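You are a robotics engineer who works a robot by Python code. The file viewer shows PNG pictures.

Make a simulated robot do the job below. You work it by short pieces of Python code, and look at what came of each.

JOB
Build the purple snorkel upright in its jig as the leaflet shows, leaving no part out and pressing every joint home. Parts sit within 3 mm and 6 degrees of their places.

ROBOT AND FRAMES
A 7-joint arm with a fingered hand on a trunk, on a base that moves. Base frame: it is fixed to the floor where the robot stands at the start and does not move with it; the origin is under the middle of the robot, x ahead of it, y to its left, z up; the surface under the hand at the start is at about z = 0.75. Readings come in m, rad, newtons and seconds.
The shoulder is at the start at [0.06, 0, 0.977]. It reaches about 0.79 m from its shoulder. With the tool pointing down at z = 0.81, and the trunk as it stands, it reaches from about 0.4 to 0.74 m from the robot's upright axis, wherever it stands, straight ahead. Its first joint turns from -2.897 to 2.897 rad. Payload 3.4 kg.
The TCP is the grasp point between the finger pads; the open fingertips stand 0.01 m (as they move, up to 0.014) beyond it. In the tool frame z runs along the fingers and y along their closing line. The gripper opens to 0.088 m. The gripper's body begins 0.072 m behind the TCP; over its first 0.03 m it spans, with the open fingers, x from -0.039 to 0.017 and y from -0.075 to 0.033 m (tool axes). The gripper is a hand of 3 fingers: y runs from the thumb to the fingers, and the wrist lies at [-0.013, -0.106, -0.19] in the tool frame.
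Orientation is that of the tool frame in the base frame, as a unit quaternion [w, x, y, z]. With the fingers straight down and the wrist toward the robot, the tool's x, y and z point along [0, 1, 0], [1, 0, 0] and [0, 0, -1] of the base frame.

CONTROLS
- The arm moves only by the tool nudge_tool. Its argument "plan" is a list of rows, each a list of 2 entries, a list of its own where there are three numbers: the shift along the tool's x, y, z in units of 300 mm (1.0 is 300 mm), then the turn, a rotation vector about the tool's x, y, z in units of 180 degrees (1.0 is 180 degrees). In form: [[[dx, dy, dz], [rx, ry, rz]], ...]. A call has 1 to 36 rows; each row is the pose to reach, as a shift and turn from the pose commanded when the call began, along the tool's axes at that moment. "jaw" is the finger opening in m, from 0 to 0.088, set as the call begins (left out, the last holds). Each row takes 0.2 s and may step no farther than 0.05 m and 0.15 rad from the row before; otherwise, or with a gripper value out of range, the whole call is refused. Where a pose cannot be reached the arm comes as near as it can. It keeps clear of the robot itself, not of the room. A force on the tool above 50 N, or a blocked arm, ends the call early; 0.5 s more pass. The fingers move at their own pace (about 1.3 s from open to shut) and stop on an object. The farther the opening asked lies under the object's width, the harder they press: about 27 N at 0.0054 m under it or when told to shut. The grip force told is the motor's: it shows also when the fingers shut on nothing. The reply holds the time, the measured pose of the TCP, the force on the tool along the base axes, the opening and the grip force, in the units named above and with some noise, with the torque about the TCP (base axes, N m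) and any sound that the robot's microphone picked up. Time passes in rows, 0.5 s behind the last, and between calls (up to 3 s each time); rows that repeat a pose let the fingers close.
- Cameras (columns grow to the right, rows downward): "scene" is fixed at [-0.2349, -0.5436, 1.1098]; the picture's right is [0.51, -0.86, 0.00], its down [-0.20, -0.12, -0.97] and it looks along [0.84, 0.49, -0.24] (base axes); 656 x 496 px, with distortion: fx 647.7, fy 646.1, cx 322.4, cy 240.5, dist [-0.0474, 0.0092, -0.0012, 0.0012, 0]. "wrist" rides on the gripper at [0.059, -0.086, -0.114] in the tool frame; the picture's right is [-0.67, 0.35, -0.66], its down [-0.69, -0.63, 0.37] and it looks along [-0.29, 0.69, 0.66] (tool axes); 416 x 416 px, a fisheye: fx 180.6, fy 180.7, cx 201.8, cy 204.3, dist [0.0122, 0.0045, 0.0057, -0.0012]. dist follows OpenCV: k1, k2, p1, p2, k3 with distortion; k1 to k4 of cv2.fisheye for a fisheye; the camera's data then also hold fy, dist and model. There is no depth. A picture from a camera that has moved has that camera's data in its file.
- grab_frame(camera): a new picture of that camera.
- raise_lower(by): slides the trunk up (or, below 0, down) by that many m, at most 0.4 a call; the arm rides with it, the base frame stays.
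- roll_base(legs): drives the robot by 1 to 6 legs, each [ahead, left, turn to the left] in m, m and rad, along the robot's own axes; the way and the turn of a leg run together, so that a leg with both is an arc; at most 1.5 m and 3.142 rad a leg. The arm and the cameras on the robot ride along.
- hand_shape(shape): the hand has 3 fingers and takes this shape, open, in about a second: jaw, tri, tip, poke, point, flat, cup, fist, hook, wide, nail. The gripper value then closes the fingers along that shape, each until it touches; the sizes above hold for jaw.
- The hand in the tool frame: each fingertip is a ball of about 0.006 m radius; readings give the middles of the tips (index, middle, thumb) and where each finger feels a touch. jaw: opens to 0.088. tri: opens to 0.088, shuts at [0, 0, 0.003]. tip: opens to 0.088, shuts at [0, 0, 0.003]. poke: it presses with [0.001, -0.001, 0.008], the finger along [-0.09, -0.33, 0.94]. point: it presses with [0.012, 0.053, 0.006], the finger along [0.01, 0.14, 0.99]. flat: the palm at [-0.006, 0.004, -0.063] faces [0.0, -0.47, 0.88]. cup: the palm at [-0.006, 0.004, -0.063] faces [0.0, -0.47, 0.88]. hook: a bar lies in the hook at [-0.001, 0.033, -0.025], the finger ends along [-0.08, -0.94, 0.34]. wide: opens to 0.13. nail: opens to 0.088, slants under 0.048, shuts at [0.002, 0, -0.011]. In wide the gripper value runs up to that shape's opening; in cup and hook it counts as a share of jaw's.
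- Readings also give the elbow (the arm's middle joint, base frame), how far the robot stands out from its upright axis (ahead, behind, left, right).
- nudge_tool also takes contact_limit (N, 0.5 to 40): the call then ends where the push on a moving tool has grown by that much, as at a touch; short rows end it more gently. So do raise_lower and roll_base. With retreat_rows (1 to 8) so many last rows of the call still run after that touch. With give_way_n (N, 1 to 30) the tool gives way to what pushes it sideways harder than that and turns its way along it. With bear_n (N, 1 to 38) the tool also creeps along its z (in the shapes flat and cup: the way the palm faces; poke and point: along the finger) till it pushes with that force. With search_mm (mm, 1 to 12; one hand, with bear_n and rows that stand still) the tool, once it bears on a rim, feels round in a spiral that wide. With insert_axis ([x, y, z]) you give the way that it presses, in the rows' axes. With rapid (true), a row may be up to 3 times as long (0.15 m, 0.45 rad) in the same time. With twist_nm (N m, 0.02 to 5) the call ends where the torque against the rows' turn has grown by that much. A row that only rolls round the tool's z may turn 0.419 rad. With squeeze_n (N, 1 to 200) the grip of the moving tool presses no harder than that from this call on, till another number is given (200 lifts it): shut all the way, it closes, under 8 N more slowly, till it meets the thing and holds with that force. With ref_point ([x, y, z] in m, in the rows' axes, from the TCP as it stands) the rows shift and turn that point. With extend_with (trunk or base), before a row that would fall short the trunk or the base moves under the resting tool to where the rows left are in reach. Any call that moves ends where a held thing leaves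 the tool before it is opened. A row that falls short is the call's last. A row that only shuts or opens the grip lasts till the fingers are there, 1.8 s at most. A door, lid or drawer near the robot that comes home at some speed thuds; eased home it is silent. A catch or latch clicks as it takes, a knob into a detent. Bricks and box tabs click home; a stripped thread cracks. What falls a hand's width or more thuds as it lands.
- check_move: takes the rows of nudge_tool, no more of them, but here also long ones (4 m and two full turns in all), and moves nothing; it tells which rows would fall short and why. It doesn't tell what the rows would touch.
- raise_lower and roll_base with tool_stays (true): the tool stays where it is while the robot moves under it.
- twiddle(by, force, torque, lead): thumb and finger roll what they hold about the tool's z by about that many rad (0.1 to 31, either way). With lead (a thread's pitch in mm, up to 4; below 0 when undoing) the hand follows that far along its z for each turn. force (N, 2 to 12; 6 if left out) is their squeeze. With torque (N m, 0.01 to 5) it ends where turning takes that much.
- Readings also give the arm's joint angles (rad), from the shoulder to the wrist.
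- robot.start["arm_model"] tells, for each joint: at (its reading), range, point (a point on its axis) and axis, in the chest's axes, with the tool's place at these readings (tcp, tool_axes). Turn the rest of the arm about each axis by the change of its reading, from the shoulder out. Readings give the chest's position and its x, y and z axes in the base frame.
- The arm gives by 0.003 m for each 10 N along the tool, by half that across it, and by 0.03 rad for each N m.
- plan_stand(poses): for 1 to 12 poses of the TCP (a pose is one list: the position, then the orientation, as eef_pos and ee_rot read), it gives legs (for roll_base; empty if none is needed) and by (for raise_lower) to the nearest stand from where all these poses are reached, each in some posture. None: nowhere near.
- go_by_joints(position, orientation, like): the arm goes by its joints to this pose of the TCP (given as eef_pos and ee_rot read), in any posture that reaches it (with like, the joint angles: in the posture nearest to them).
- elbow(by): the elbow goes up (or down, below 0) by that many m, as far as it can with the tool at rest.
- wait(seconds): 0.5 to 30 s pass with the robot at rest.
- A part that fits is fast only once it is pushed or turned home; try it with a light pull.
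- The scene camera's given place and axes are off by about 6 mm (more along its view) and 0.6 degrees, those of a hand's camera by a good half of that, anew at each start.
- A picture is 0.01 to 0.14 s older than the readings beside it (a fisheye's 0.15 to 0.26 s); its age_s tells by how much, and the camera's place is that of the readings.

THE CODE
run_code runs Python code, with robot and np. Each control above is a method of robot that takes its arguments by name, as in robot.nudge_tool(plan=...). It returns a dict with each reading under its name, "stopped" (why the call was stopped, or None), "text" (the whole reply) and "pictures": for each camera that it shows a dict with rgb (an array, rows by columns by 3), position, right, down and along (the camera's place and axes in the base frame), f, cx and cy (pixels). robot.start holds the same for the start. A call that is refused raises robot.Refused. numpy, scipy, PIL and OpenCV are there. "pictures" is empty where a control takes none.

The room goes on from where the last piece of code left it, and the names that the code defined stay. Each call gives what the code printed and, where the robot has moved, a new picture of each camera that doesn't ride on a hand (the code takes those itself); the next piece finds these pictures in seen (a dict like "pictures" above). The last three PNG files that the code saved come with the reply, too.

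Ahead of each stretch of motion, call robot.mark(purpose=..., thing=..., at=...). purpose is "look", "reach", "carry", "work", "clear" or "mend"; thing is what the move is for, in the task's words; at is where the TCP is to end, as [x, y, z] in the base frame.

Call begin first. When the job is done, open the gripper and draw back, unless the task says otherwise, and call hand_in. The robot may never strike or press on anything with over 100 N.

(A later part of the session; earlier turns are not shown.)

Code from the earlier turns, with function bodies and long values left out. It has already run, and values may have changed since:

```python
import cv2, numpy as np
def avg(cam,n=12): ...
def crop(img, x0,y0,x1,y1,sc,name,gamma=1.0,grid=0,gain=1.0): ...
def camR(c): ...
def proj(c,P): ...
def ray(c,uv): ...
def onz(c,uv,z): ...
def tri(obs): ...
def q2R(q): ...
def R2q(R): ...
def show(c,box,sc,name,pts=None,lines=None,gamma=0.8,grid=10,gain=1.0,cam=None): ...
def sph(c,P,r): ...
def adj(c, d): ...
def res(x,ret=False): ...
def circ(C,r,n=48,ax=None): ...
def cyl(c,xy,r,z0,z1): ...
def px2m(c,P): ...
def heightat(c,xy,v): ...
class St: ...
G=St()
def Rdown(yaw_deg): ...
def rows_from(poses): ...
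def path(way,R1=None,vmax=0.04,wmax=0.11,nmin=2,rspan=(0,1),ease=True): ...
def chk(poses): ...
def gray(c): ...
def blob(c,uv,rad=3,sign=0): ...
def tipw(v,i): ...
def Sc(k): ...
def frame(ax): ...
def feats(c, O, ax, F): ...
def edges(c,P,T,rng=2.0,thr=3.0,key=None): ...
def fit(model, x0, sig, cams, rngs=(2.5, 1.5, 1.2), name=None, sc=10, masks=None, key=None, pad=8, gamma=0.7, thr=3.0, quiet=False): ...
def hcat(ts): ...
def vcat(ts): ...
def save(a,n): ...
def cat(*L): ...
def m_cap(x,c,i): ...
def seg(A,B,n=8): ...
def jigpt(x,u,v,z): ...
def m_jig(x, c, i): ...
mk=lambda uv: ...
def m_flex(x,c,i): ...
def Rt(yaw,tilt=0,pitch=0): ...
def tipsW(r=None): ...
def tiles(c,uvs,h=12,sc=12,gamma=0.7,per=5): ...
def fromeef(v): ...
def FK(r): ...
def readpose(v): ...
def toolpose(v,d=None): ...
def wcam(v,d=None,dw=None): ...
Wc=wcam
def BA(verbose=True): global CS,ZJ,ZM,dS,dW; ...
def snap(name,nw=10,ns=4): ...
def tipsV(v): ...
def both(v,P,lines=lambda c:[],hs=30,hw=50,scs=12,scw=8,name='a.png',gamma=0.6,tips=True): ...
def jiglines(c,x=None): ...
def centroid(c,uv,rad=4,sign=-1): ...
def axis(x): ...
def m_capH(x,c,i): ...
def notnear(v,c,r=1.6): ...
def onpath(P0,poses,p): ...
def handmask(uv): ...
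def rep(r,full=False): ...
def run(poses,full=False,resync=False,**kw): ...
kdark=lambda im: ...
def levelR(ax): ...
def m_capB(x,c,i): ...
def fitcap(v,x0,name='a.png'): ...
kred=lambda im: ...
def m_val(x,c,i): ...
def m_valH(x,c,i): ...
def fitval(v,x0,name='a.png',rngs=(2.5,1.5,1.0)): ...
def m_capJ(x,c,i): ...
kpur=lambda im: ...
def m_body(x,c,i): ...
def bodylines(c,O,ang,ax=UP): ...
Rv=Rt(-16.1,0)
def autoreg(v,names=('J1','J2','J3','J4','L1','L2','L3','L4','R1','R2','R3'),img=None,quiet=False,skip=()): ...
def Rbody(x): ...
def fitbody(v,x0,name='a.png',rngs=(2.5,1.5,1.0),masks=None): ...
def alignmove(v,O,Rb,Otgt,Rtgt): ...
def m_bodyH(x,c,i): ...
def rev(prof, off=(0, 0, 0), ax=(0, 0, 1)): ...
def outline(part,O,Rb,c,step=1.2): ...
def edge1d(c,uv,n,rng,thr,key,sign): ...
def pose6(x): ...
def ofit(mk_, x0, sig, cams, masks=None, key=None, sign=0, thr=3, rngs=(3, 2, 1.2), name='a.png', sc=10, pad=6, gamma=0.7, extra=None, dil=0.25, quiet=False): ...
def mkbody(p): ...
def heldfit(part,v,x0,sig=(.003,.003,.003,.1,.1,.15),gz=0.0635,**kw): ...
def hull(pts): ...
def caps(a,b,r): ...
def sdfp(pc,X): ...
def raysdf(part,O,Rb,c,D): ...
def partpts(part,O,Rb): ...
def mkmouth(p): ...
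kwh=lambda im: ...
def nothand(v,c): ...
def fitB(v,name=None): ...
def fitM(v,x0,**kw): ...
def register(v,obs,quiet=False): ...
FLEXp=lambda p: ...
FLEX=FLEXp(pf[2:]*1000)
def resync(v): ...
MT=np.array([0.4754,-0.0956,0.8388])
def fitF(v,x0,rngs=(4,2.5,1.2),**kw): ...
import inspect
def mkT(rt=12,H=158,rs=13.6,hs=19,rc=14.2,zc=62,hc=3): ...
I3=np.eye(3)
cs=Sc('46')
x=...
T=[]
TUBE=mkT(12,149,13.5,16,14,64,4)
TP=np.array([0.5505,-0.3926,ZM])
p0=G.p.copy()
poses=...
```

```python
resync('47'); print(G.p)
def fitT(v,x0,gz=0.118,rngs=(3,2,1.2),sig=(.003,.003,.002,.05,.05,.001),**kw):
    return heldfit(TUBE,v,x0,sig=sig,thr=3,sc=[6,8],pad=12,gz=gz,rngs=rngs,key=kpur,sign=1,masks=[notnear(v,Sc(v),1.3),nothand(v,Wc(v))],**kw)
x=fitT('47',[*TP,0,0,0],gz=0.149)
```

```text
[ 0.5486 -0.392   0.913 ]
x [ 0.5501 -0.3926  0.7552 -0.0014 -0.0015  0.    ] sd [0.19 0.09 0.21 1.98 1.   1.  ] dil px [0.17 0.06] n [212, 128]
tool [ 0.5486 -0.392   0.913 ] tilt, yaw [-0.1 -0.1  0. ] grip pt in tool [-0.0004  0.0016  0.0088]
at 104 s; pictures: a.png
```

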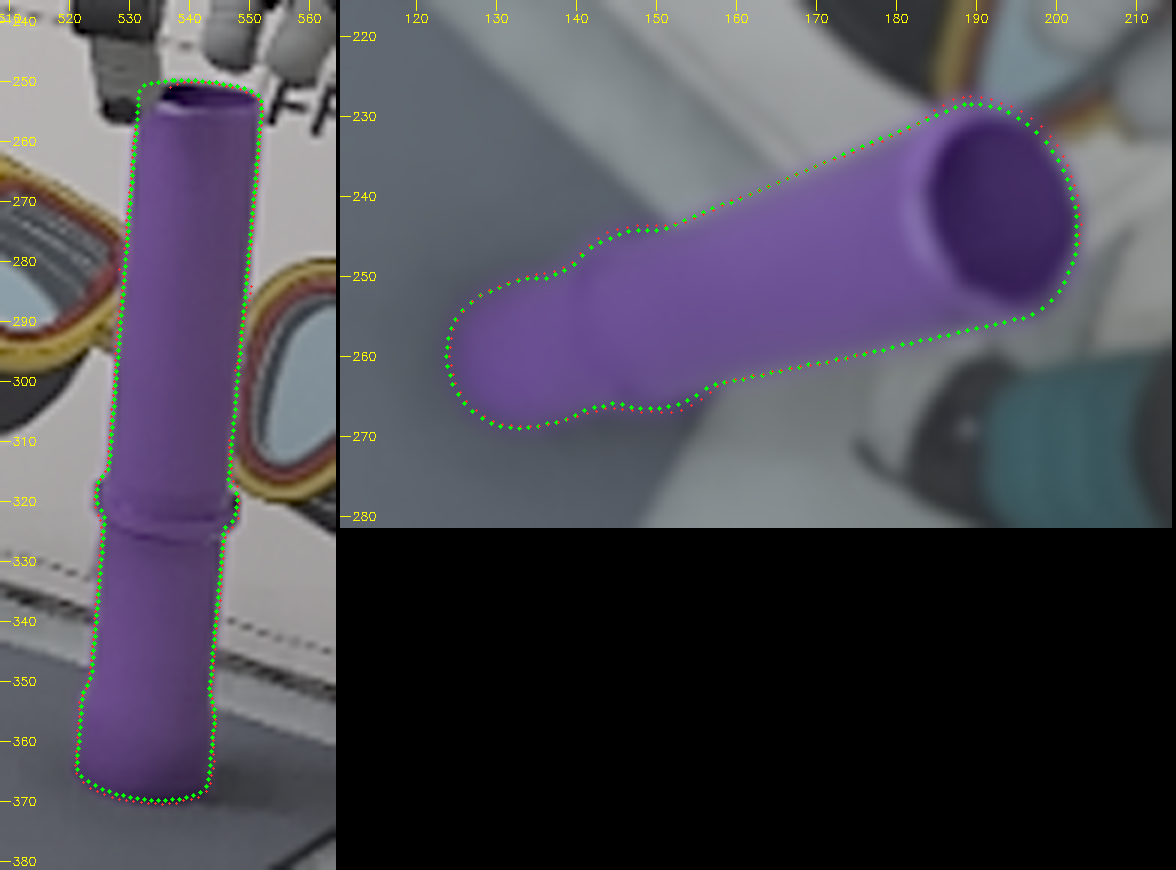

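```python
robot.mark(purpose='reach',thing='purple tube',at=[0.5502,-0.3917,0.876])
r=run(path([[0.5501,-0.3917,0.905],[0.5502,-0.3917,0.876]],Rv,vmax=0.012),jaw=0.034,contact_limit=4)
snap('48'); x=fitT('48',[0.5501,-0.3926,0.755,0,0,0]); print(G.last['fingertips'])
```

```text
t 106.5 | pos [0.5514, -0.3917, 0.8754] err mm [ 1.2  0.  -0.6] rot err deg [ 0.11  0.23 -0.16]
   ft_force: [-0.6, 0.5, 1.2] | moment: [-0.04, -0.01, 0.01] | gripper_width: 0.0347 | grasp_force: 0.1 | fingertips: [[0.0051, 0.0234, 0.0026], [-0.0085, 0.022, 0.0023], [0.0, -0.023, 0.0022]] | joint angles: [0.696, 0.923, -0.201, 0.675, 0.529, 1.016, -0.646]
x [ 0.5503 -0.3926  0.7547 -0.0029 -0.0003  0.    ] sd [0.15 0.09 0.17 1.87 1.18 1.  ] dil px [0.19 0.19] n [182, 109]
tool [ 0.5508 -0.3922  0.8753] tilt, yaw [-0.2 -0.   0. ] grip pt in tool [-0.0006 -0.0006  0.0026]
[[0.0051, 0.0234, 0.0026], [-0.0085, 0.022, 0.0023], [0.0, -0.023, 0.0022]]
at 107 s; pictures: scene, a.png
```

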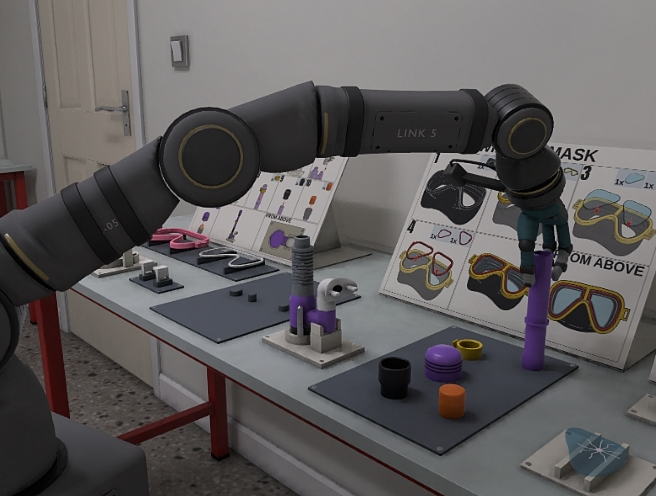

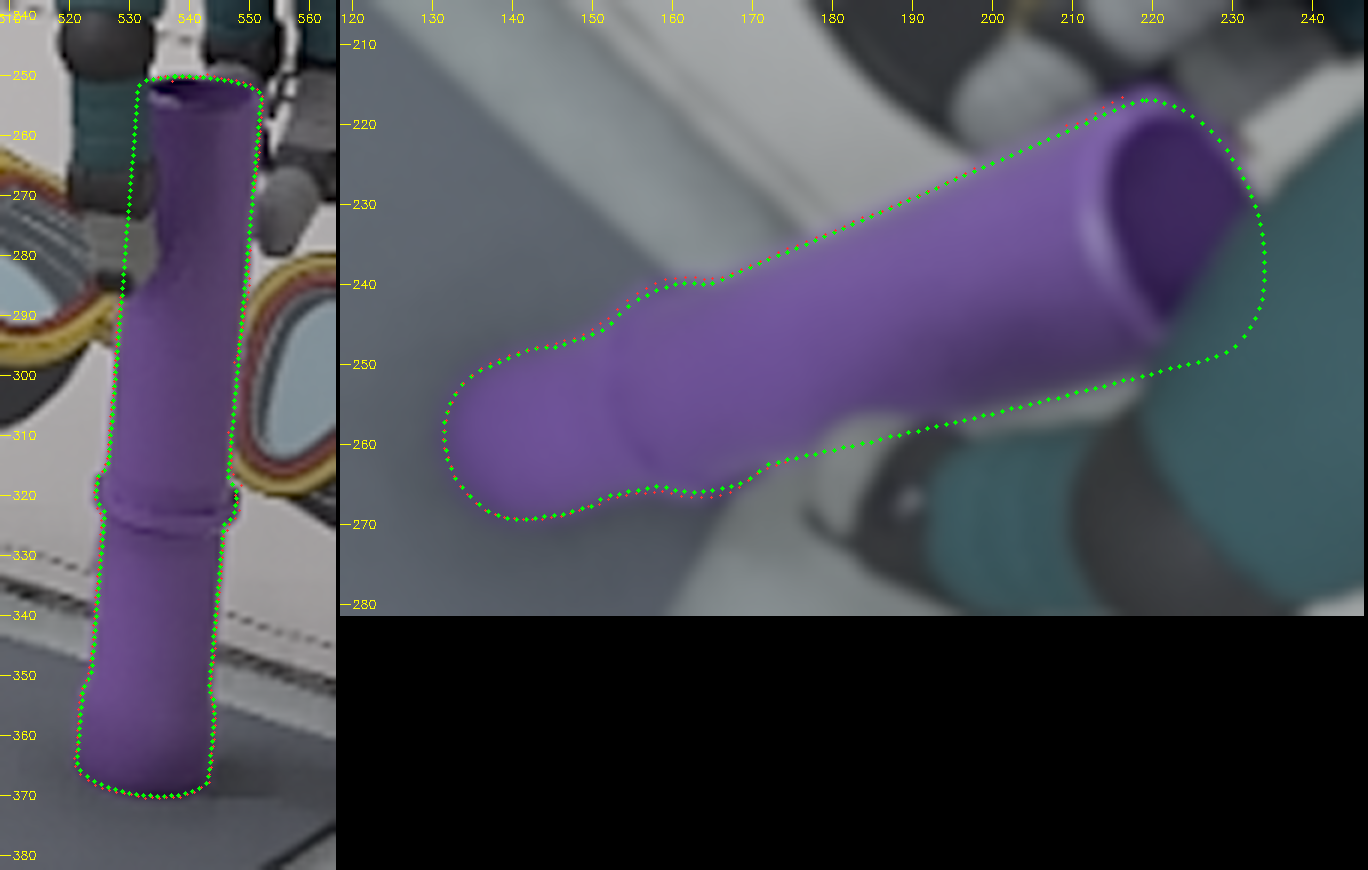

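```python
r=run([(G.p,G.R)],jaw=0.0,squeeze_n=11)
snap('49'); x=fitT('49',[0.5501,-0.3926,0.755,0,0,0])
```

```text
t 107.9 | pos [0.5515, -0.3918, 0.8753] err mm [ 1.3 -0.1 -0.7] rot err deg [ 0.11  0.23 -0.16]
   ft_force: [-0.4, 0.3, 0.9] | mean force: [-0.08, 0.0, 0.16] | moment: [0.02, -0.01, 0.0] | gripper_width: 0.0185 | grasp_force: 7.6 | fingertips: [[0.0046, 0.0156, 0.0044], [-0.0095, 0.0154, 0.0027], [0.0001, -0.0167, 0.0014]] | touch: [[0.0036, 0.0112, 0.0042], [-0.0074, 0.0111, 0.0031], [-0.0012, -0.0121, 0.0023]] | joint angles: [0.696, 0.922, -0.201, 0.675, 0.529, 1.014, -0.646]
x [ 0.5493 -0.3927  0.7549 -0.0014 -0.004   0.    ] sd [0.16 0.09 0.18 1.86 1.23 1.  ] dil px [0.18 0.01] n [179, 115]
tool [ 0.5508 -0.3924  0.8752] tilt, yaw [-0.1 -0.2  0. ] grip pt in tool [-0.0013 -0.0014  0.0023]
at 108 s; pictures: scene, a.png
```

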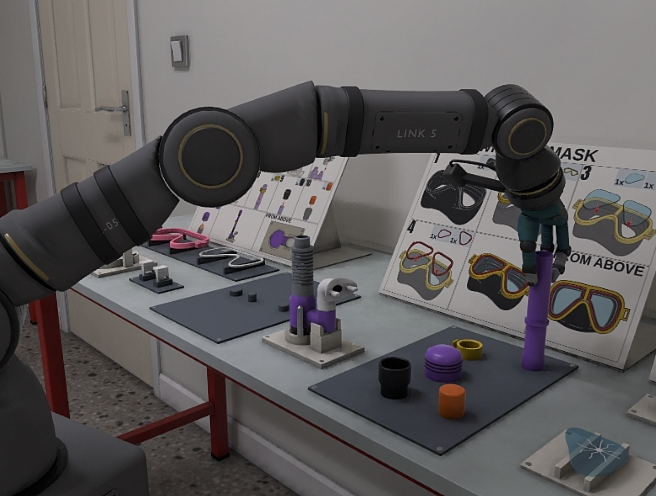

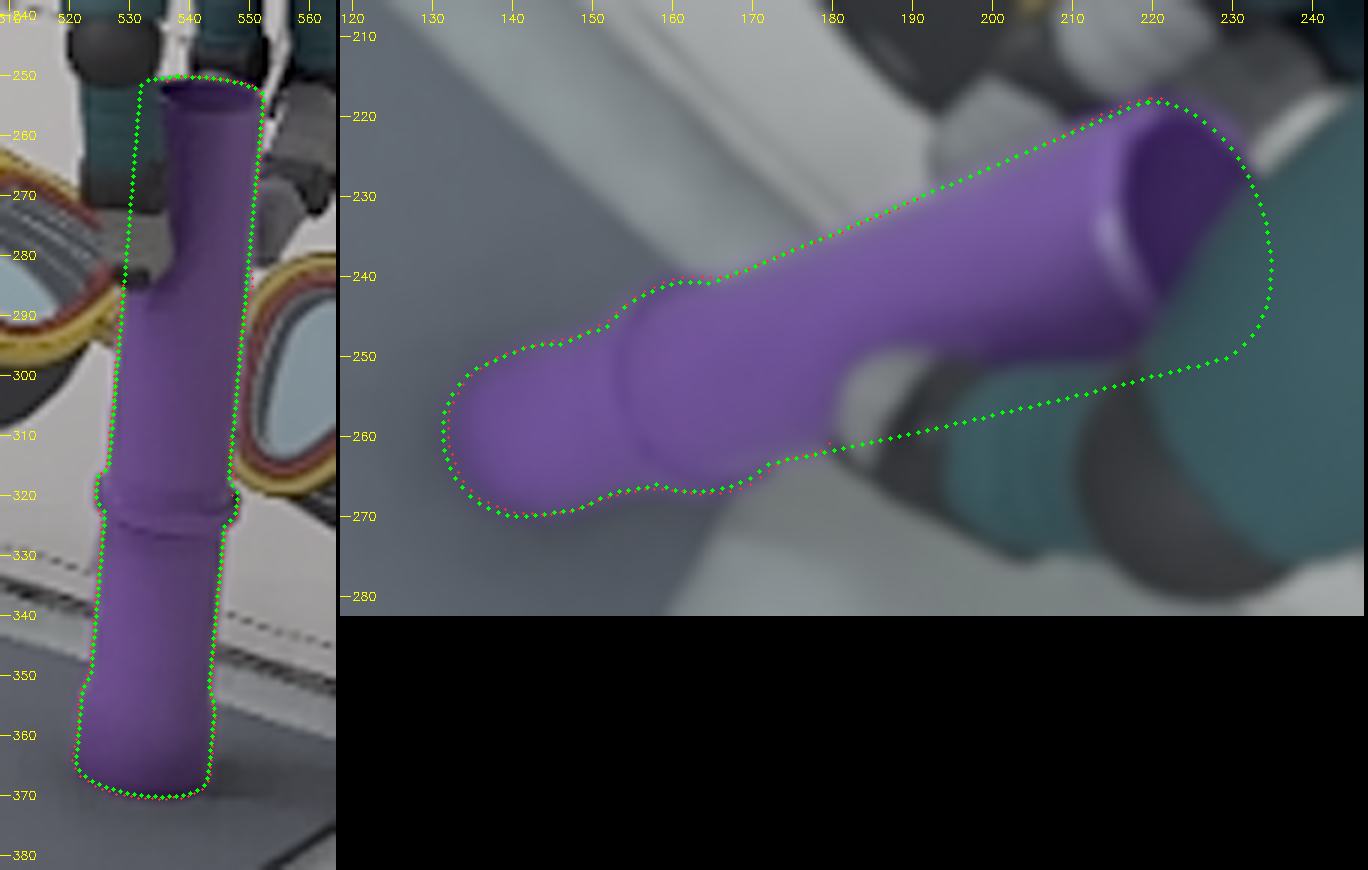

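```python
robot.mark(purpose='carry',thing='purple tube',at=[0.4762,-0.0948,1.039])
p0=G.p.copy()
r=run(path([p0+[0,0,0.026]],vmax=0.008))
print(r['touch'])
if not r['stopped'] and len(r['touch'])>=2:
    poses=path([[0.545,-0.375,0.935],[0.515,-0.27,1.02],[0.485,-0.135,1.046],[0.4762,-0.0948,1.039]],vmax=0.03)
    print(len(poses)); c=chk(poses)
    if 'every row is in reach' in c['text']:
        r=run(poses,full=True)
snap('50'); autoreg('50',skip=('L4',))
both('50',np.array([0.4753,-0.0955,0.93]),lambda c:cyl(c,MT,0.010,0.8925,0.904),hs=50,hw=60,scs=8,scw=7)
```

```text
t 109.3 | pos [0.5513, -0.3931, 0.9014] err mm [ 1.1 -1.4 -0.6] rot err deg [ 0.18  0.14 -0.16]
   ft_force: [-0.2, -0.5, 0.0] | moment: [0.02, 0.01, 0.01] | gripper_width: 0.0185 | grasp_force: 8.0 | fingertips: [[0.006, 0.0143, 0.0042], [-0.0102, 0.0135, 0.003], [0.0001, -0.0167, 0.0014]] | touch: [[0.0033, 0.011, 0.0035], [-0.0075, 0.011, 0.0035], [-0.001, -0.014, 0.0019]] | joint angles: [0.71, 0.969, -0.209, 0.51, 0.517, 1.122, -0.59]
[[0.0033, 0.011, 0.0035], [-0.0075, 0.011, 0.0035], [-0.001, -0.014, 0.0019]]
16
every row is in reach
fingertips at the last pose, as now bent (base frame): [[0.493, -0.095, 1.035], [0.489, -0.11, 1.036], [0.462, -0.091, 1.037]]
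t: 113.1
eef_pos: [0.4768, -0.0969, 1.0382]
ee_rot: [-0.002, 0.8, 0.6, -0.001]
ft_force: [0.2, 0.1, 1.2]
moment: [0.02, -0.02, -0.02]
gripper_width: 0.0179
grasp_force: 11.0
shape: jaw
fingertips: [[0.0049, 0.0146, 0.0026], [-0.0086, 0.0136, 0.003], [0.0, -0.016, 0.0023]]
touch: [[0.0029, 0.0108, 0.0024], [-0.0071, 0.0108, 0.0031], [-0.0007, -0.0133, 0.0024]]
joint angles: [0.12, -0.07, -0.119, 1.557, -0.038, 1.012, 0.051]
elbow: [0.0756, -0.0057, 1.1671]
joints allow a turn about the tool's z of: [1.571, -1.571]
trunk travel left (down, up): [-0.38, 0.21]
robot x, y, heading: [-0.0003, 0.0029, 0.004]
stands out: [0.522, 0.245, 0.24, 0.236]
chest position: [-0.0005, 0.0009, 0.9069]
chest axes: [[1.0, 0.0, 0.0005], [0.0, 1.0, -0.0004], [-0.0005, 0.0004, 1.0]]
reg 50 d mm [ 0.3 -1.8  1.2] deg [-0.14 -0.01 -0.01] {'J1': (-0.3, -0.1), 'J2': (0.1, 0.2), 'J4': (0.3, -0.1), 'L1': (0.1, 0.0), 'R1': (0.2, 0.2)}
at 113 s; pictures: scene, a.png
```

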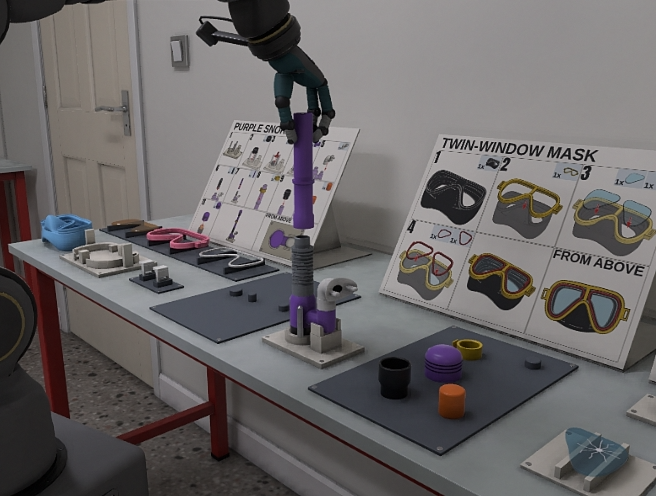

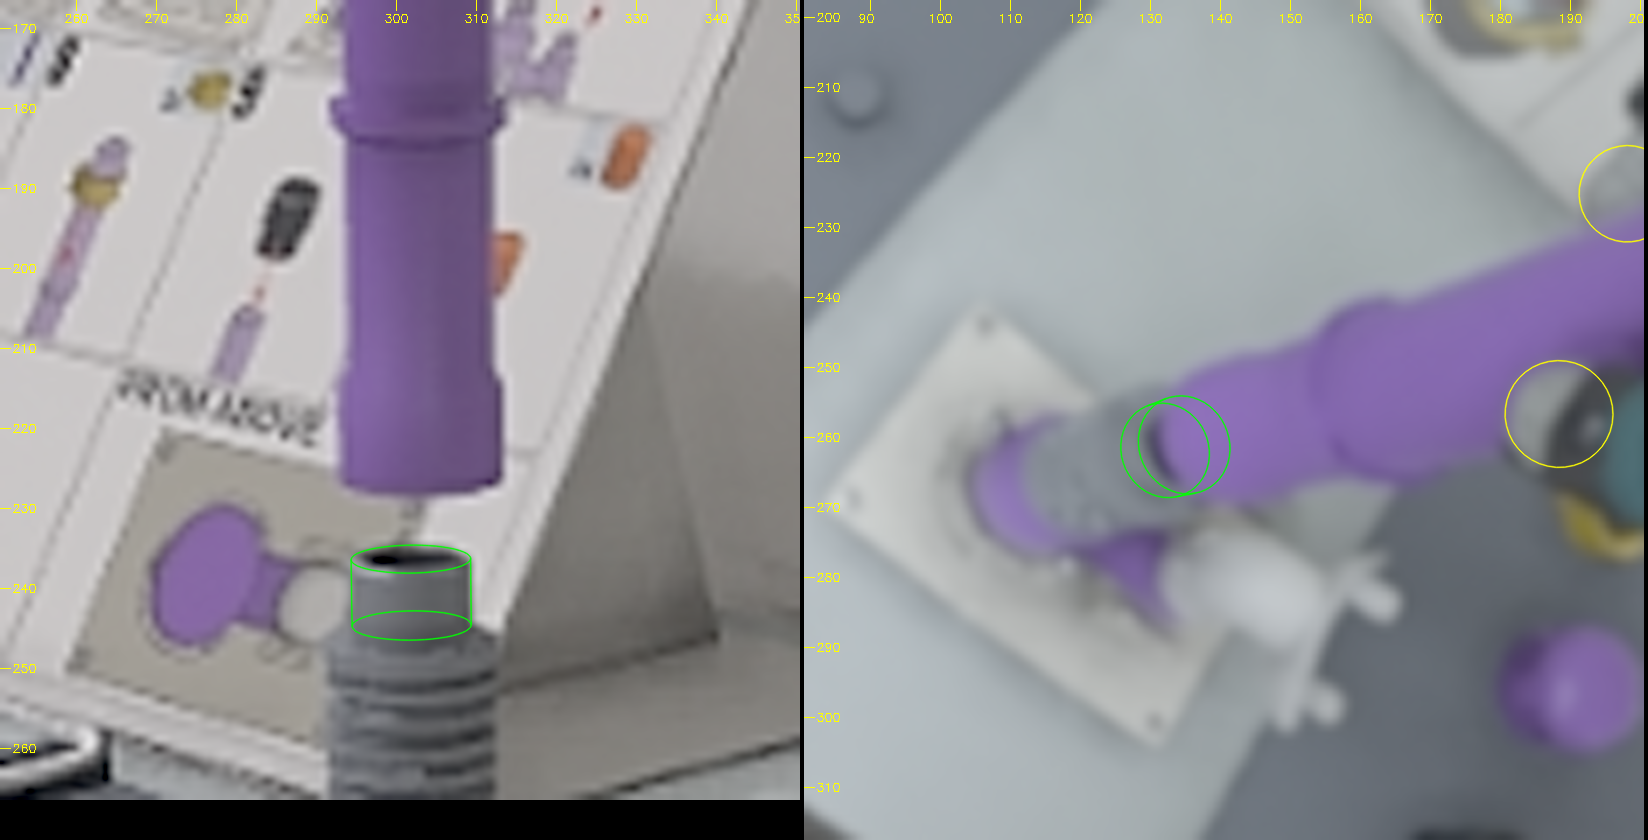

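```python
xt=fitT('50',[0.476,-0.0975,0.917,0,0,0],name=None); t1=ofit.tile
cs,cw=Sc('50'),Wc('50')
print(FLEX)
mk=lambda uv: uv[:,0]<133
xf=ofit(lambda x:(FLEX,*pose6(x)),[0.4753,-0.0955,0.8246,0,0,0],(.0005,.0005,.001,.01,.01,.001),[cs,cw],masks=[lambda uv:uv[:,1]<285,mk],thr=2,rngs=(1.5,1.0),sc=[10,14],name=None)
print('flex top',xf[:3]+0.079*axis(xf))
save(hcat([t1,ofit.tile]),'a.png')
```

```text
x [ 0.4762 -0.0973  0.9182 -0.0087 -0.0091  0.    ] sd [0.12 0.1  0.14 1.43 1.23 1.  ] dil px [ 0.13 -0.2 ] n [193, 110]
tool [ 0.4774 -0.0974  1.0396] tilt, yaw [-0.5 -0.5  0. ] grip pt in tool [-0.0016 -0.0018  0.0035]
[{'N': array([[ 0.    , -1.    , -0.    ],
       [ 0.    ,  1.    ,  0.0678],
       [ 1.    , -0.    ,  0.0141],
       [ 0.7071,  0.7071,  0.0569]]), 'off': array([0., 0., 0.]), 'ax': array([0., 0., 1.]), 'P': array([[0.0141, 0.    ],
       [0.0141, 0.0663],
       [0.0126, 0.0678]])}, {'N': array([[ 0.    , -1.    , -0.0668],
       [ 0.    ,  1.    ,  0.0795],
       [ 1.    , -0.    ,  0.01  ],
       [ 0.7071,  0.7071,  0.0626]]), 'off': array([0., 0., 0.]), 'ax': array([0., 0., 1.]), 'P': array([[0.01  , 0.0668],
       [0.01  , 0.0785],
       [0.009 , 0.0795]])}]
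x [ 0.4752 -0.0958  0.8247 -0.0044  0.0033  0.    ] sd [0.27 0.23 0.2  5.67 4.6  1.  ] dil px [0.01 0.34] n [93, 36]
flex top [ 0.4749 -0.0956  0.9037]
at 113 s; pictures: none, as the robot has not moved
```

View /workdir/runs/start0/a.png

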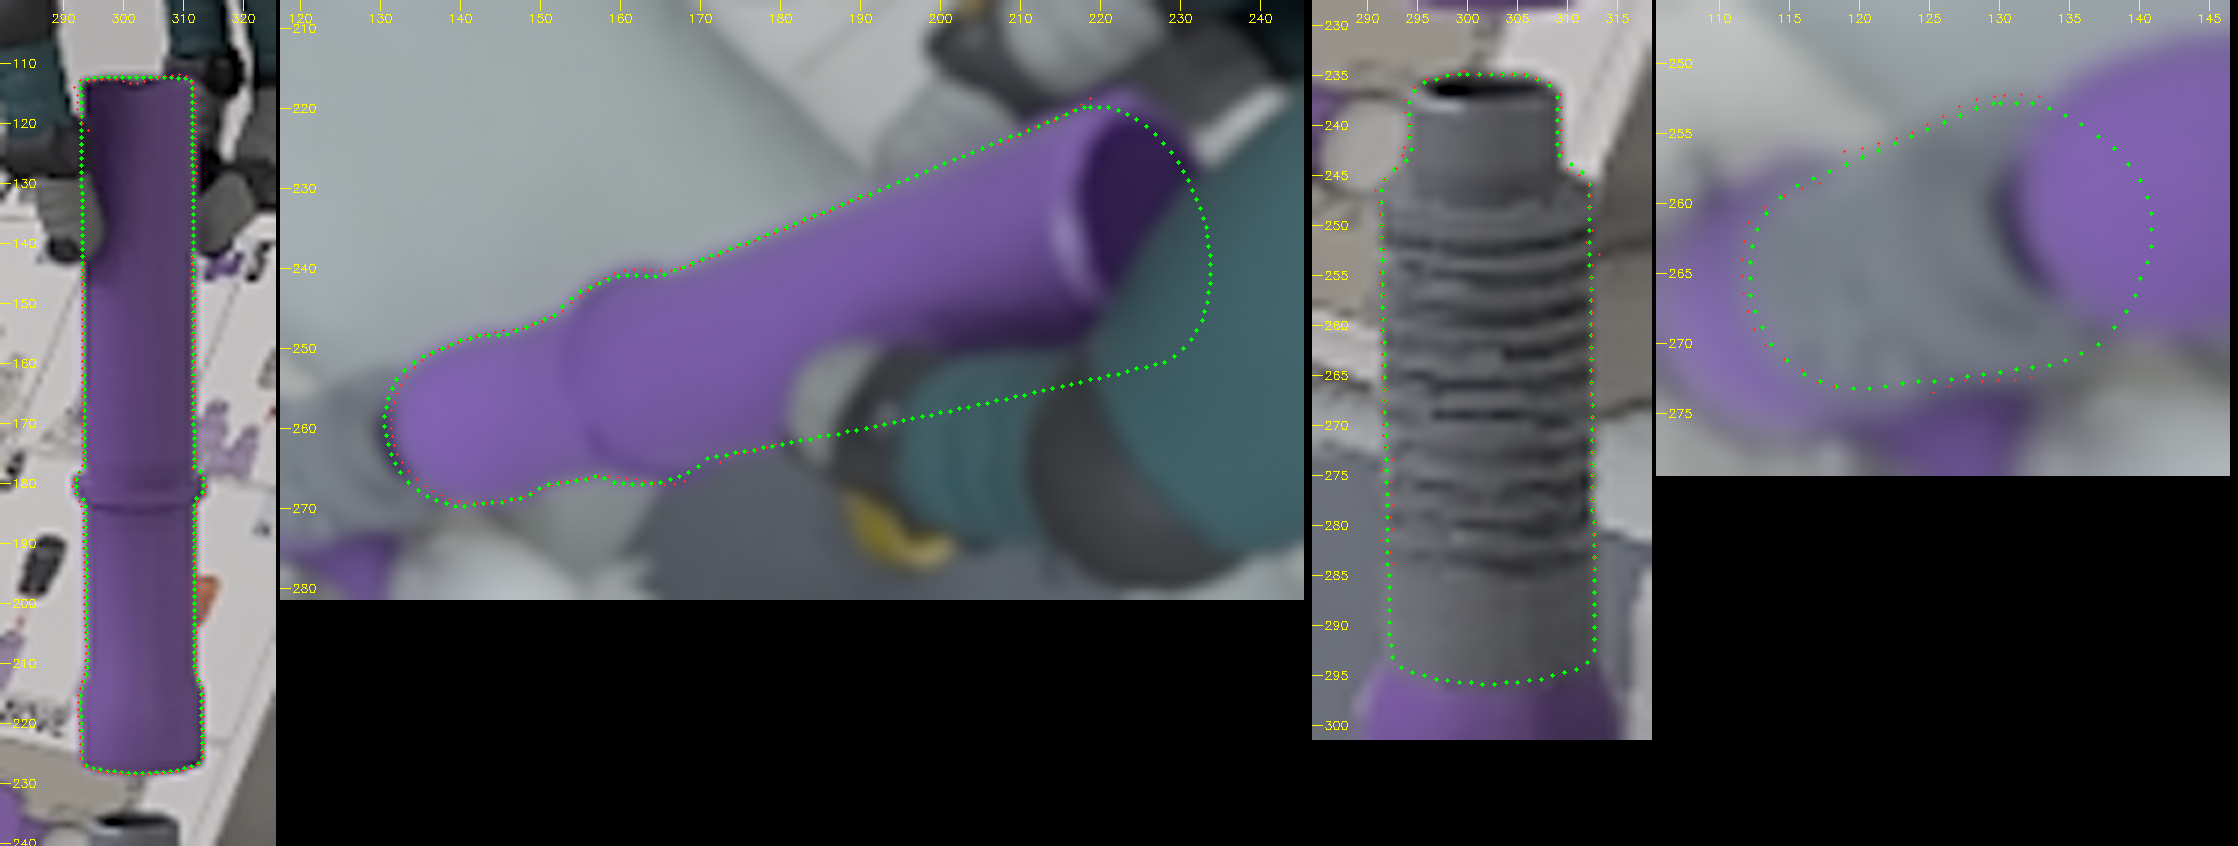

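```python
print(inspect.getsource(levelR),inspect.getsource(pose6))
O,Rb=pose6(xt)
p,R=alignmove('50',O,Rb,np.array([0.4751,-0.0956,0.9062]),I3)
print(p-G.p)
r=run(path([p],R,vmax=0.005),contact_limit=4)
snap('51'); autoreg('51',skip=('L4',)); xt=fitT('51',[0.4751,-0.0956,0.9062,0,0,0])
```

```text
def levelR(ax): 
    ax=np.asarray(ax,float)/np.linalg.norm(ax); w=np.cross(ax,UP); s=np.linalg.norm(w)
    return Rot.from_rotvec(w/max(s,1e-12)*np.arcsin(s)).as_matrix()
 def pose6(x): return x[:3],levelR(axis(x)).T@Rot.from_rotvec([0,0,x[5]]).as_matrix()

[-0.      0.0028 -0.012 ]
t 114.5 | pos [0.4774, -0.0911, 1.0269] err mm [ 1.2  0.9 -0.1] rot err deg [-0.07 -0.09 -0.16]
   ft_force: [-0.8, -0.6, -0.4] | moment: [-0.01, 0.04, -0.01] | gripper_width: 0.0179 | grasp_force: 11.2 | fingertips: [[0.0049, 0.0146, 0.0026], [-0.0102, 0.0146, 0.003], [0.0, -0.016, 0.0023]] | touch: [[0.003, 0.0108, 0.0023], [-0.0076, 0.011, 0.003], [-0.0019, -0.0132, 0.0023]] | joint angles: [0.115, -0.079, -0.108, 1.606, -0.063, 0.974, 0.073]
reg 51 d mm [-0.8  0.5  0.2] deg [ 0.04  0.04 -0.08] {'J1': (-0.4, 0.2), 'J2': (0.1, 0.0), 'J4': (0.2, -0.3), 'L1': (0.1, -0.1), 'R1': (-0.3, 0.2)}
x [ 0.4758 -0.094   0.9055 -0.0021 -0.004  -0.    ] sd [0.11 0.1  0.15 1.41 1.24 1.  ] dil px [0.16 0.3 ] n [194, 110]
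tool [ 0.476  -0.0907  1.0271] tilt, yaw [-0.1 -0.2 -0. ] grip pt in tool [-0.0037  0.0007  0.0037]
at 114 s; pictures: scene, a.png
```

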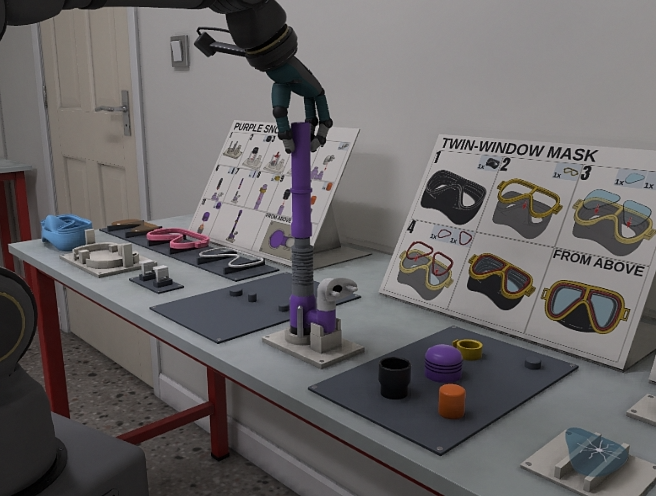

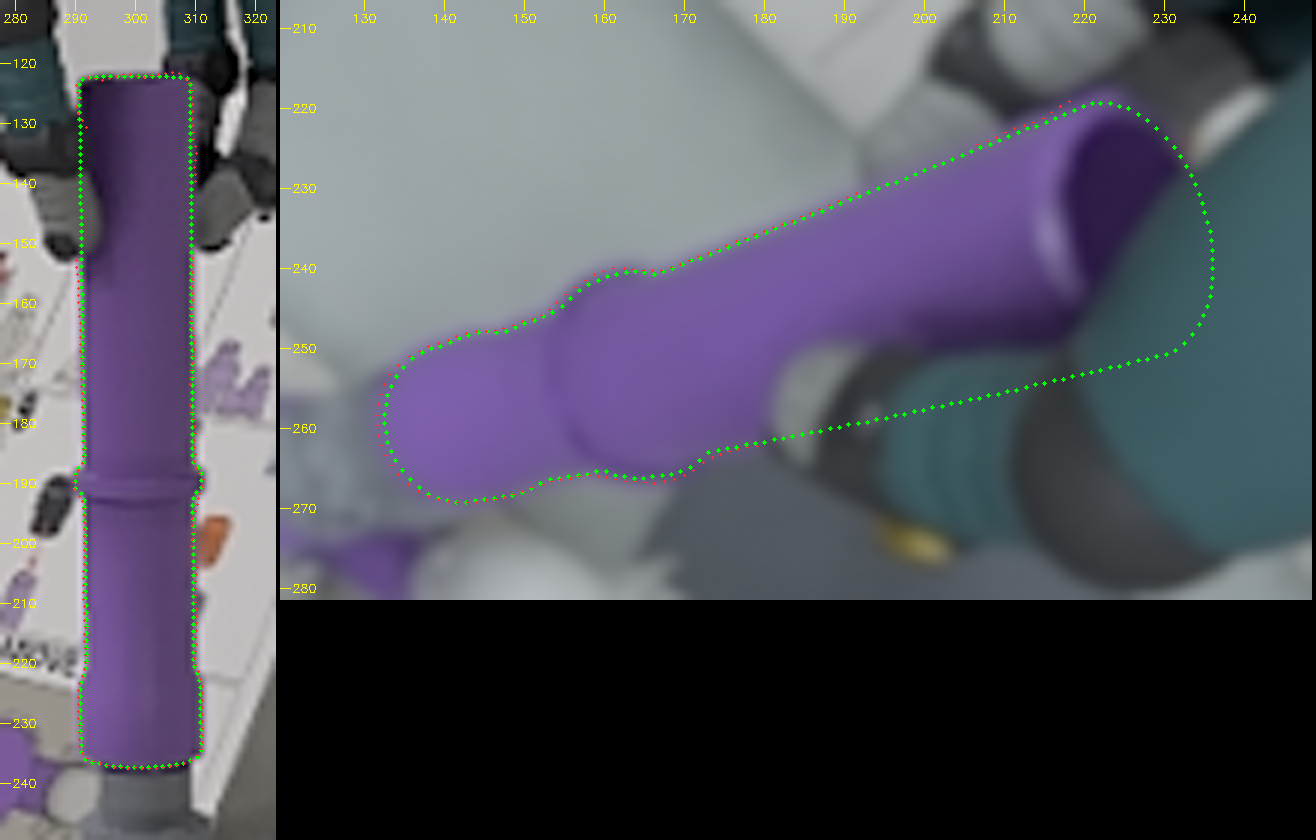

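```python
p0=G.p.copy()
r=run([(p0+[-0.0006,-0.0014,0.0],G.R),(p0+[-0.0006,-0.0014,-0.0008],G.R)],contact_limit=4)
snap('52'); autoreg('52',skip=('L4',)); xt=fitT('52',[0.4751,-0.0956,0.905,0,0,0],name=None)
both('52',np.array([0.4753,-0.0955,0.905]),lambda c:cyl(c,MT,0.010,0.8925,0.904)[1:],hs=22,hw=30,scs=16,scw=12)
```

```text
t 115.3 | pos [0.4782, -0.095, 1.0263] err mm [ 2.6 -1.6  0.1] rot err deg [-0.1  -0.25 -0.16]
   ft_force: [0.5, 0.2, 0.2] | moment: [-0.02, 0.0, -0.02] | gripper_width: 0.0179 | grasp_force: 10.9 | fingertips: [[0.0049, 0.0146, 0.0026], [-0.0089, 0.0138, 0.0025], [0.0, -0.016, 0.0023]] | touch: [[0.0024, 0.0107, 0.0039], [-0.0068, 0.0112, 0.0034], [-0.0009, -0.0125, 0.0021]] | joint angles: [0.117, -0.079, -0.112, 1.607, -0.059, 0.972, 0.066]
reg 52 d mm [-0.6  0.7  0.9] deg [ 0.03  0.05 -0.02] {'J1': (-0.4, -0.1), 'J2': (-0.1, 0.2), 'J4': (0.1, -0.4), 'L1': (0.1, 0.0), 'R1': (0.2, 0.2)}
x [ 0.4764 -0.0961  0.9051 -0.0059 -0.0007 -0.    ] sd [0.11 0.09 0.13 1.35 1.14 1.  ] dil px [0.09 0.03] n [189, 112]
tool [ 0.4771 -0.0939  1.0266] tilt, yaw [-0.3 -0.  -0. ] grip pt in tool [-0.0025 -0.0008  0.0035]
at 115 s; pictures: scene, a.png
```

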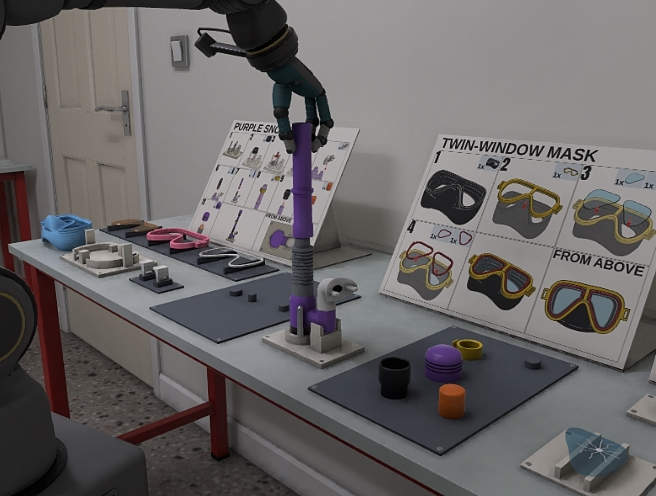

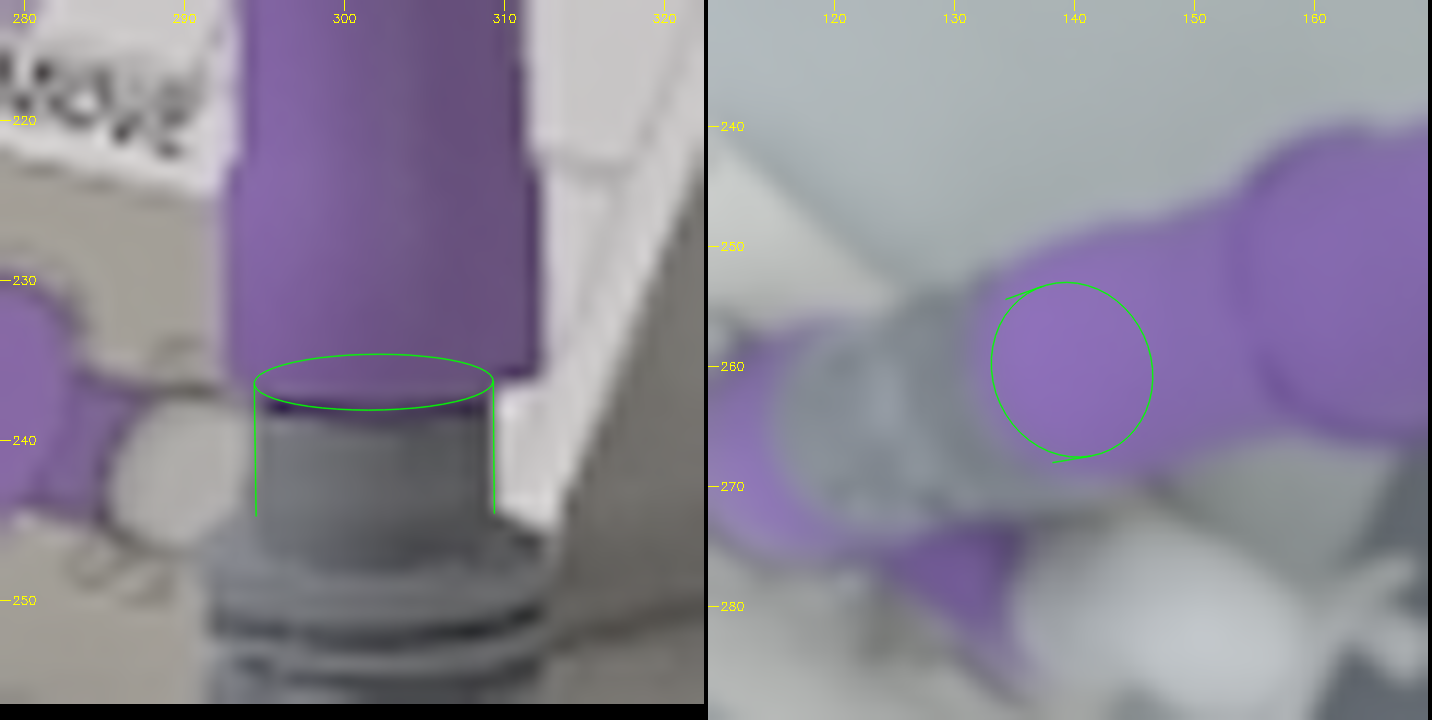

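```python
p0=G.p.copy(); d=np.array([-0.0011,0.0002,0])
poses=[(p0+d+[0,0,-z],G.R) for z in (0.0003,0.0015,0.003,0.0045,0.006,0.008,0.010,0.012)]
r=run(poses,contact_limit=4)
snap('53'); autoreg('53',skip=('L4',)); z=0.905+G.p[2]-p0[2]; xt=fitT('53',[0.4753,-0.0956,z,0,0,0],name=None)
both('53',np.array([0.4753,-0.0955,0.905]),lambda c:cyl(c,MT,0.010,0.8925,0.904)[1:],hs=22,hw=30,scs=16,scw=12)
```

```text
t 117.4 | pos [0.4756, -0.0954, 1.0207] err mm [ 1.1 -2.2  0. ] rot err deg [-0.07 -0.09 -0.16]
   ft_force: [-0.5, -0.7, 0.3] | moment: [0.04, -0.01, 0.01] | gripper_width: 0.018 | grasp_force: 11.0 | fingertips: [[0.0055, 0.0134, 0.0027], [-0.0099, 0.0133, 0.0026], [-0.0001, -0.0167, 0.0021]] | touch: [[0.0035, 0.0112, 0.0031], [-0.007, 0.0121, 0.0035], [-0.0013, -0.0131, 0.0018]] | joint angles: [0.119, -0.086, -0.112, 1.63, -0.061, 0.955, 0.066] | stopped in row 8: the force on the tool changed by as much as was asked; the commanded pose now lies on the row's line, as far along as the tool got
reg 53 d mm [0.1 0.2 0.9] deg [-0.05  0.02 -0.01] {'J1': (-0.6, -0.0), 'J2': (0.0, 0.1), 'J4': (0.1, -0.2), 'L1': (0.2, -0.0), 'R1': (-0.1, 0.1), 'R2': (0.3, 0.0)}
x [ 0.4749 -0.0958  0.8998 -0.0047 -0.0089  0.    ] sd [0.11 0.09 0.14 1.32 1.14 1.  ] dil px [0.08 0.03] n [188, 113]
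tool [ 0.4759 -0.0945  1.0215] tilt, yaw [-0.3 -0.5  0. ] grip pt in tool [-0.0025 -0.0008  0.0037]
at 117 s; pictures: scene, a.png
```

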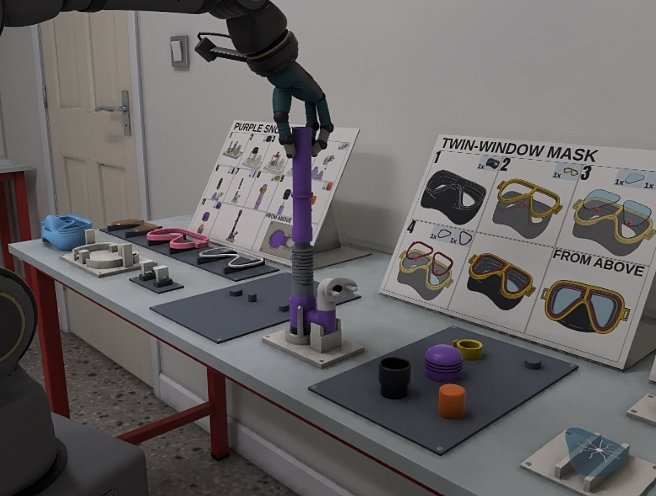

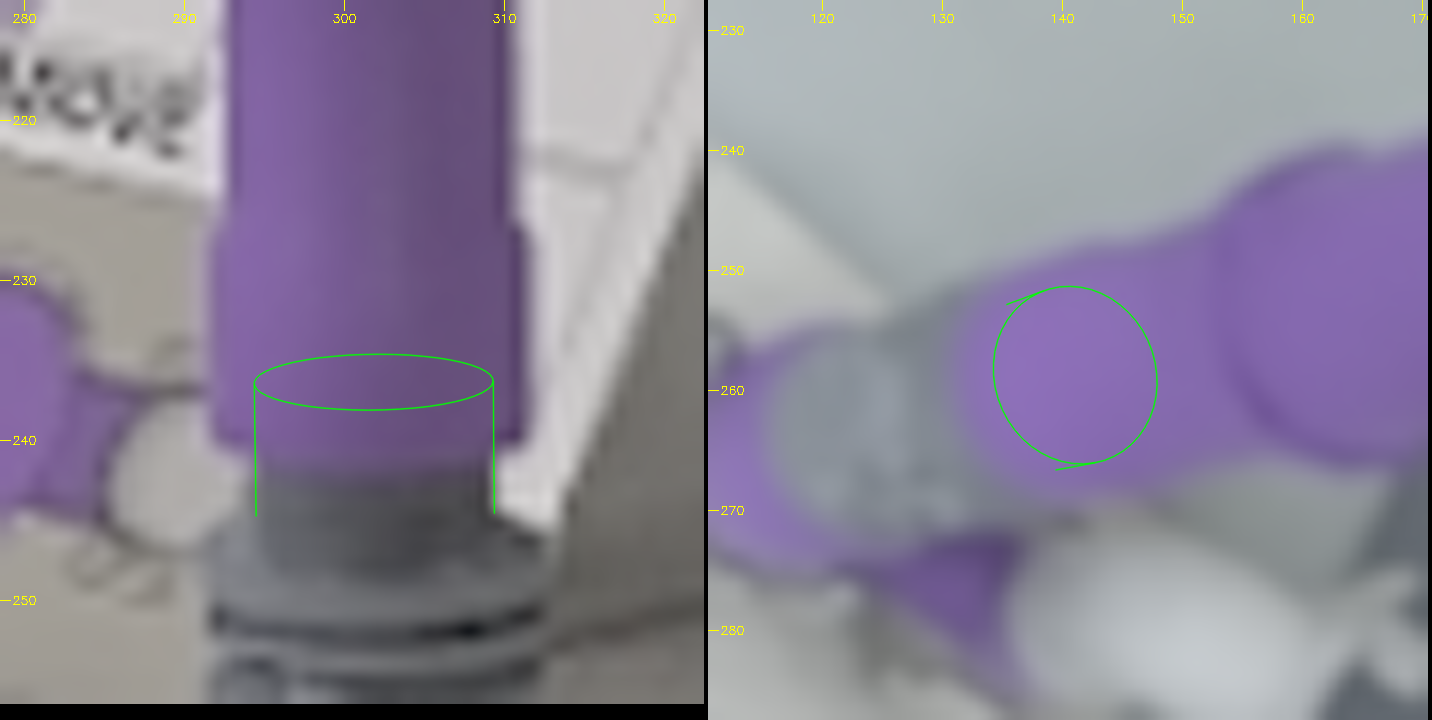

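```python
robot.mark(purpose='work',thing='purple tube',at=[0.4760,-0.0942,1.013])
p0=G.p.copy(); d=np.array([0.0004,0.0005,0])
poses=[(p0+d+[0,0,-0.0014*(i+1)],G.R) for i in range(12)]
r=run(poses,contact_limit=17,squeeze_n=17)
snap('54'); autoreg('54',skip=('L4',)); xt=fitT('54',[0.4753,-0.0956,0.894,0,0,0],name=None)
both('54',np.array([0.4753,-0.0955,0.905]),lambda c:cyl(c,MT,0.010,0.8925,0.904)[1:],hs=22,hw=30,scs=16,scw=12)
```

```text
t 120.6 | pos [0.476, -0.093, 1.0141] err mm [ 1.1 -0.3  0. ] rot err deg [-0.07 -0.09 -0.16]
   ft_force: [0.0, 0.4, 3.5] | moment: [0.04, 0.0, 0.0] | gripper_width: 0.017 | grasp_force: 16.5 | fingertips: [[0.0053, 0.0131, 0.0034], [-0.0099, 0.0133, 0.0026], [-0.0001, -0.0161, 0.0023]] | touch: [[0.0043, 0.0092, 0.003], [-0.0083, 0.0112, 0.0034], [-0.0006, -0.0126, 0.0019]] | joint angles: [0.117, -0.087, -0.11, 1.653, -0.063, 0.935, 0.072] | stopped in row 12: the force on the tool changed by as much as was asked; the commanded pose now lies on the row's line, as far along as the tool got
reg 54 d mm [-0.2 -0.4  0.6] deg [-0.03  0.01 -0.04] {'J1': (-0.3, 0.1), 'J2': (0.1, 0.1), 'J4': (0.2, -0.4), 'L1': (0.2, -0.0), 'R1': (-0.1, 0.2)}
x [ 0.475  -0.0952  0.8944 -0.0059 -0.004  -0.    ] sd [0.11 0.09 0.14 1.34 1.12 1.  ] dil px [0.17 0.02] n [184, 113]
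tool [ 0.4758 -0.0934  1.0144] tilt, yaw [-0.3 -0.2 -0. ] grip pt in tool [-0.0025 -0.0008  0.002 ]
at 121 s; pictures: scene, a.png
```

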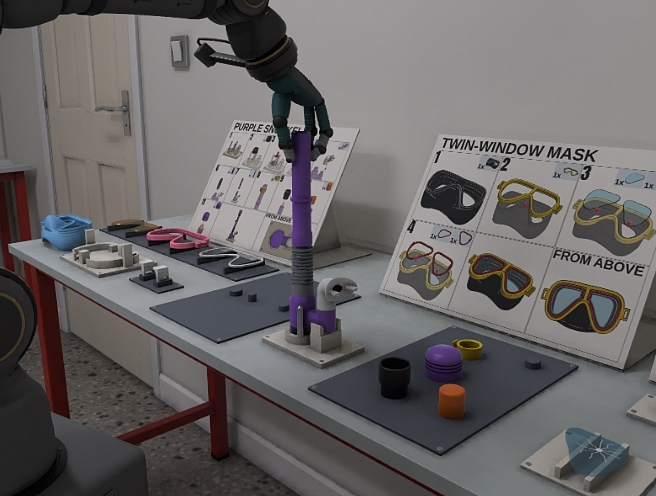

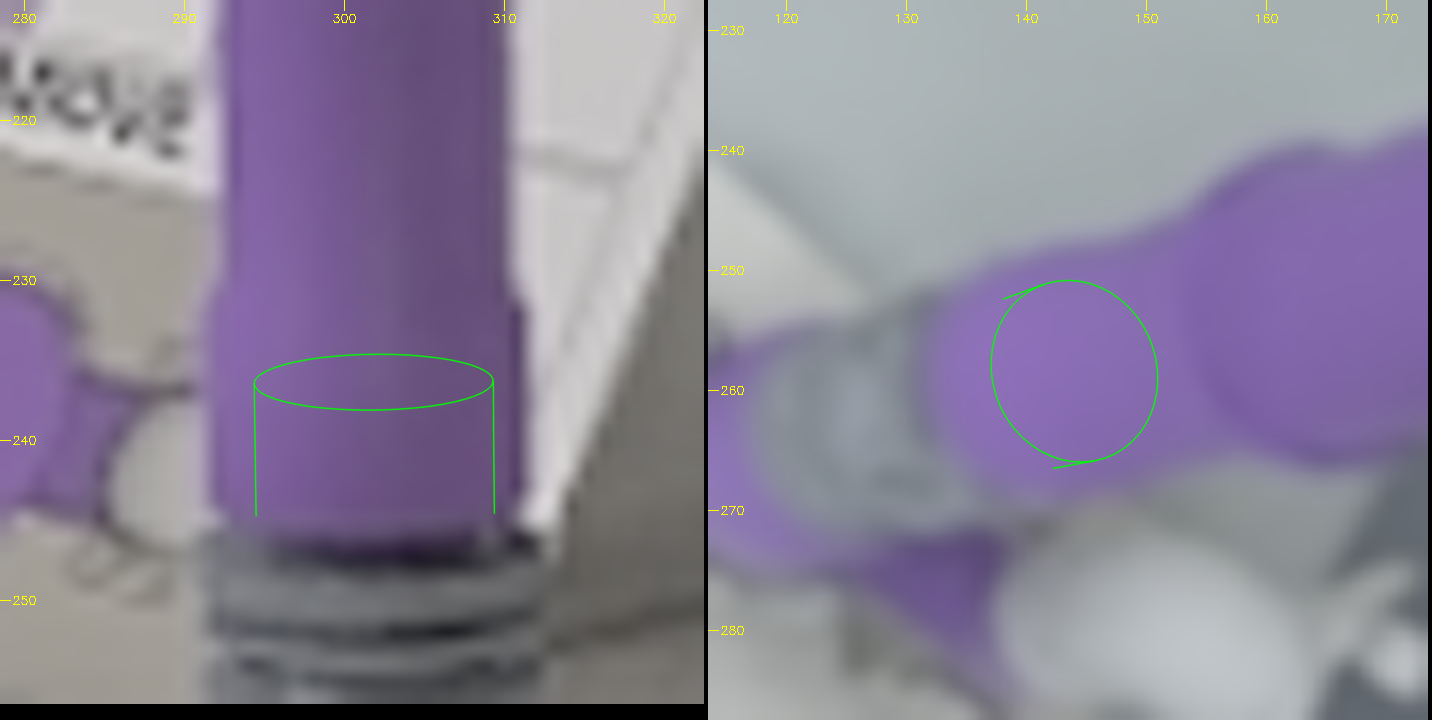

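```python
p0=G.p.copy()
poses=[(p0+[0,0,-0.0013*(i+1)],G.R) for i in range(10)]
r=run(poses,contact_limit=21,squeeze_n=21)
snap('55'); autoreg('55',skip=('L4',)); xt=fitT('55',[0.4753,-0.0956,0.893,0,0,0],name=None)
both('55',np.array([0.4753,-0.0955,0.905]),lambda c:cyl(c,MT,0.010,0.8925,0.904)[1:],hs=22,hw=30,scs=16,scw=12)
```

```text
t 123.2 | pos [0.4764, -0.0913, 1.0082] err mm [1.5 1.4 7.1] rot err deg [-0.05 -0.5  -0.16]
   ft_force: [-0.4, 1.3, 20.0] | moment: [0.01, -0.04, 0.0] | gripper_width: 0.0162 | grasp_force: 21.4 | fingertips: [[0.0049, 0.0122, 0.0033], [-0.0088, 0.0137, 0.0031], [-0.0007, -0.0154, 0.0019]] | touch: [[0.0037, 0.0105, 0.0032], [-0.0081, 0.0112, 0.0027], [-0.0005, -0.0118, 0.002]] | joint angles: [0.117, -0.091, -0.108, 1.681, -0.066, 0.906, 0.075] | heard: snap
reg 55 d mm [-0.1 -0.8  1.6] deg [-0.03 -0.03  0.04] {'J1': (-0.2, -0.0), 'J2': (0.3, 0.1), 'J4': (-0.0, -0.1), 'L1': (0.3, -0.0), 'L3': (-0.1, -0.3), 'R1': (-0.0, 0.2)}
x [ 0.4745 -0.0951  0.8903 -0.0008 -0.0006 -0.    ] sd [0.11 0.09 0.16 1.36 1.16 1.  ] dil px [0.19 0.04] n [190, 112]
tool [ 0.4758 -0.0927  1.0096] tilt, yaw [-0. -0. -0.] grip pt in tool [-0.0028 -0.0007  0.0013]
at 123 s; pictures: scene, a.png
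```

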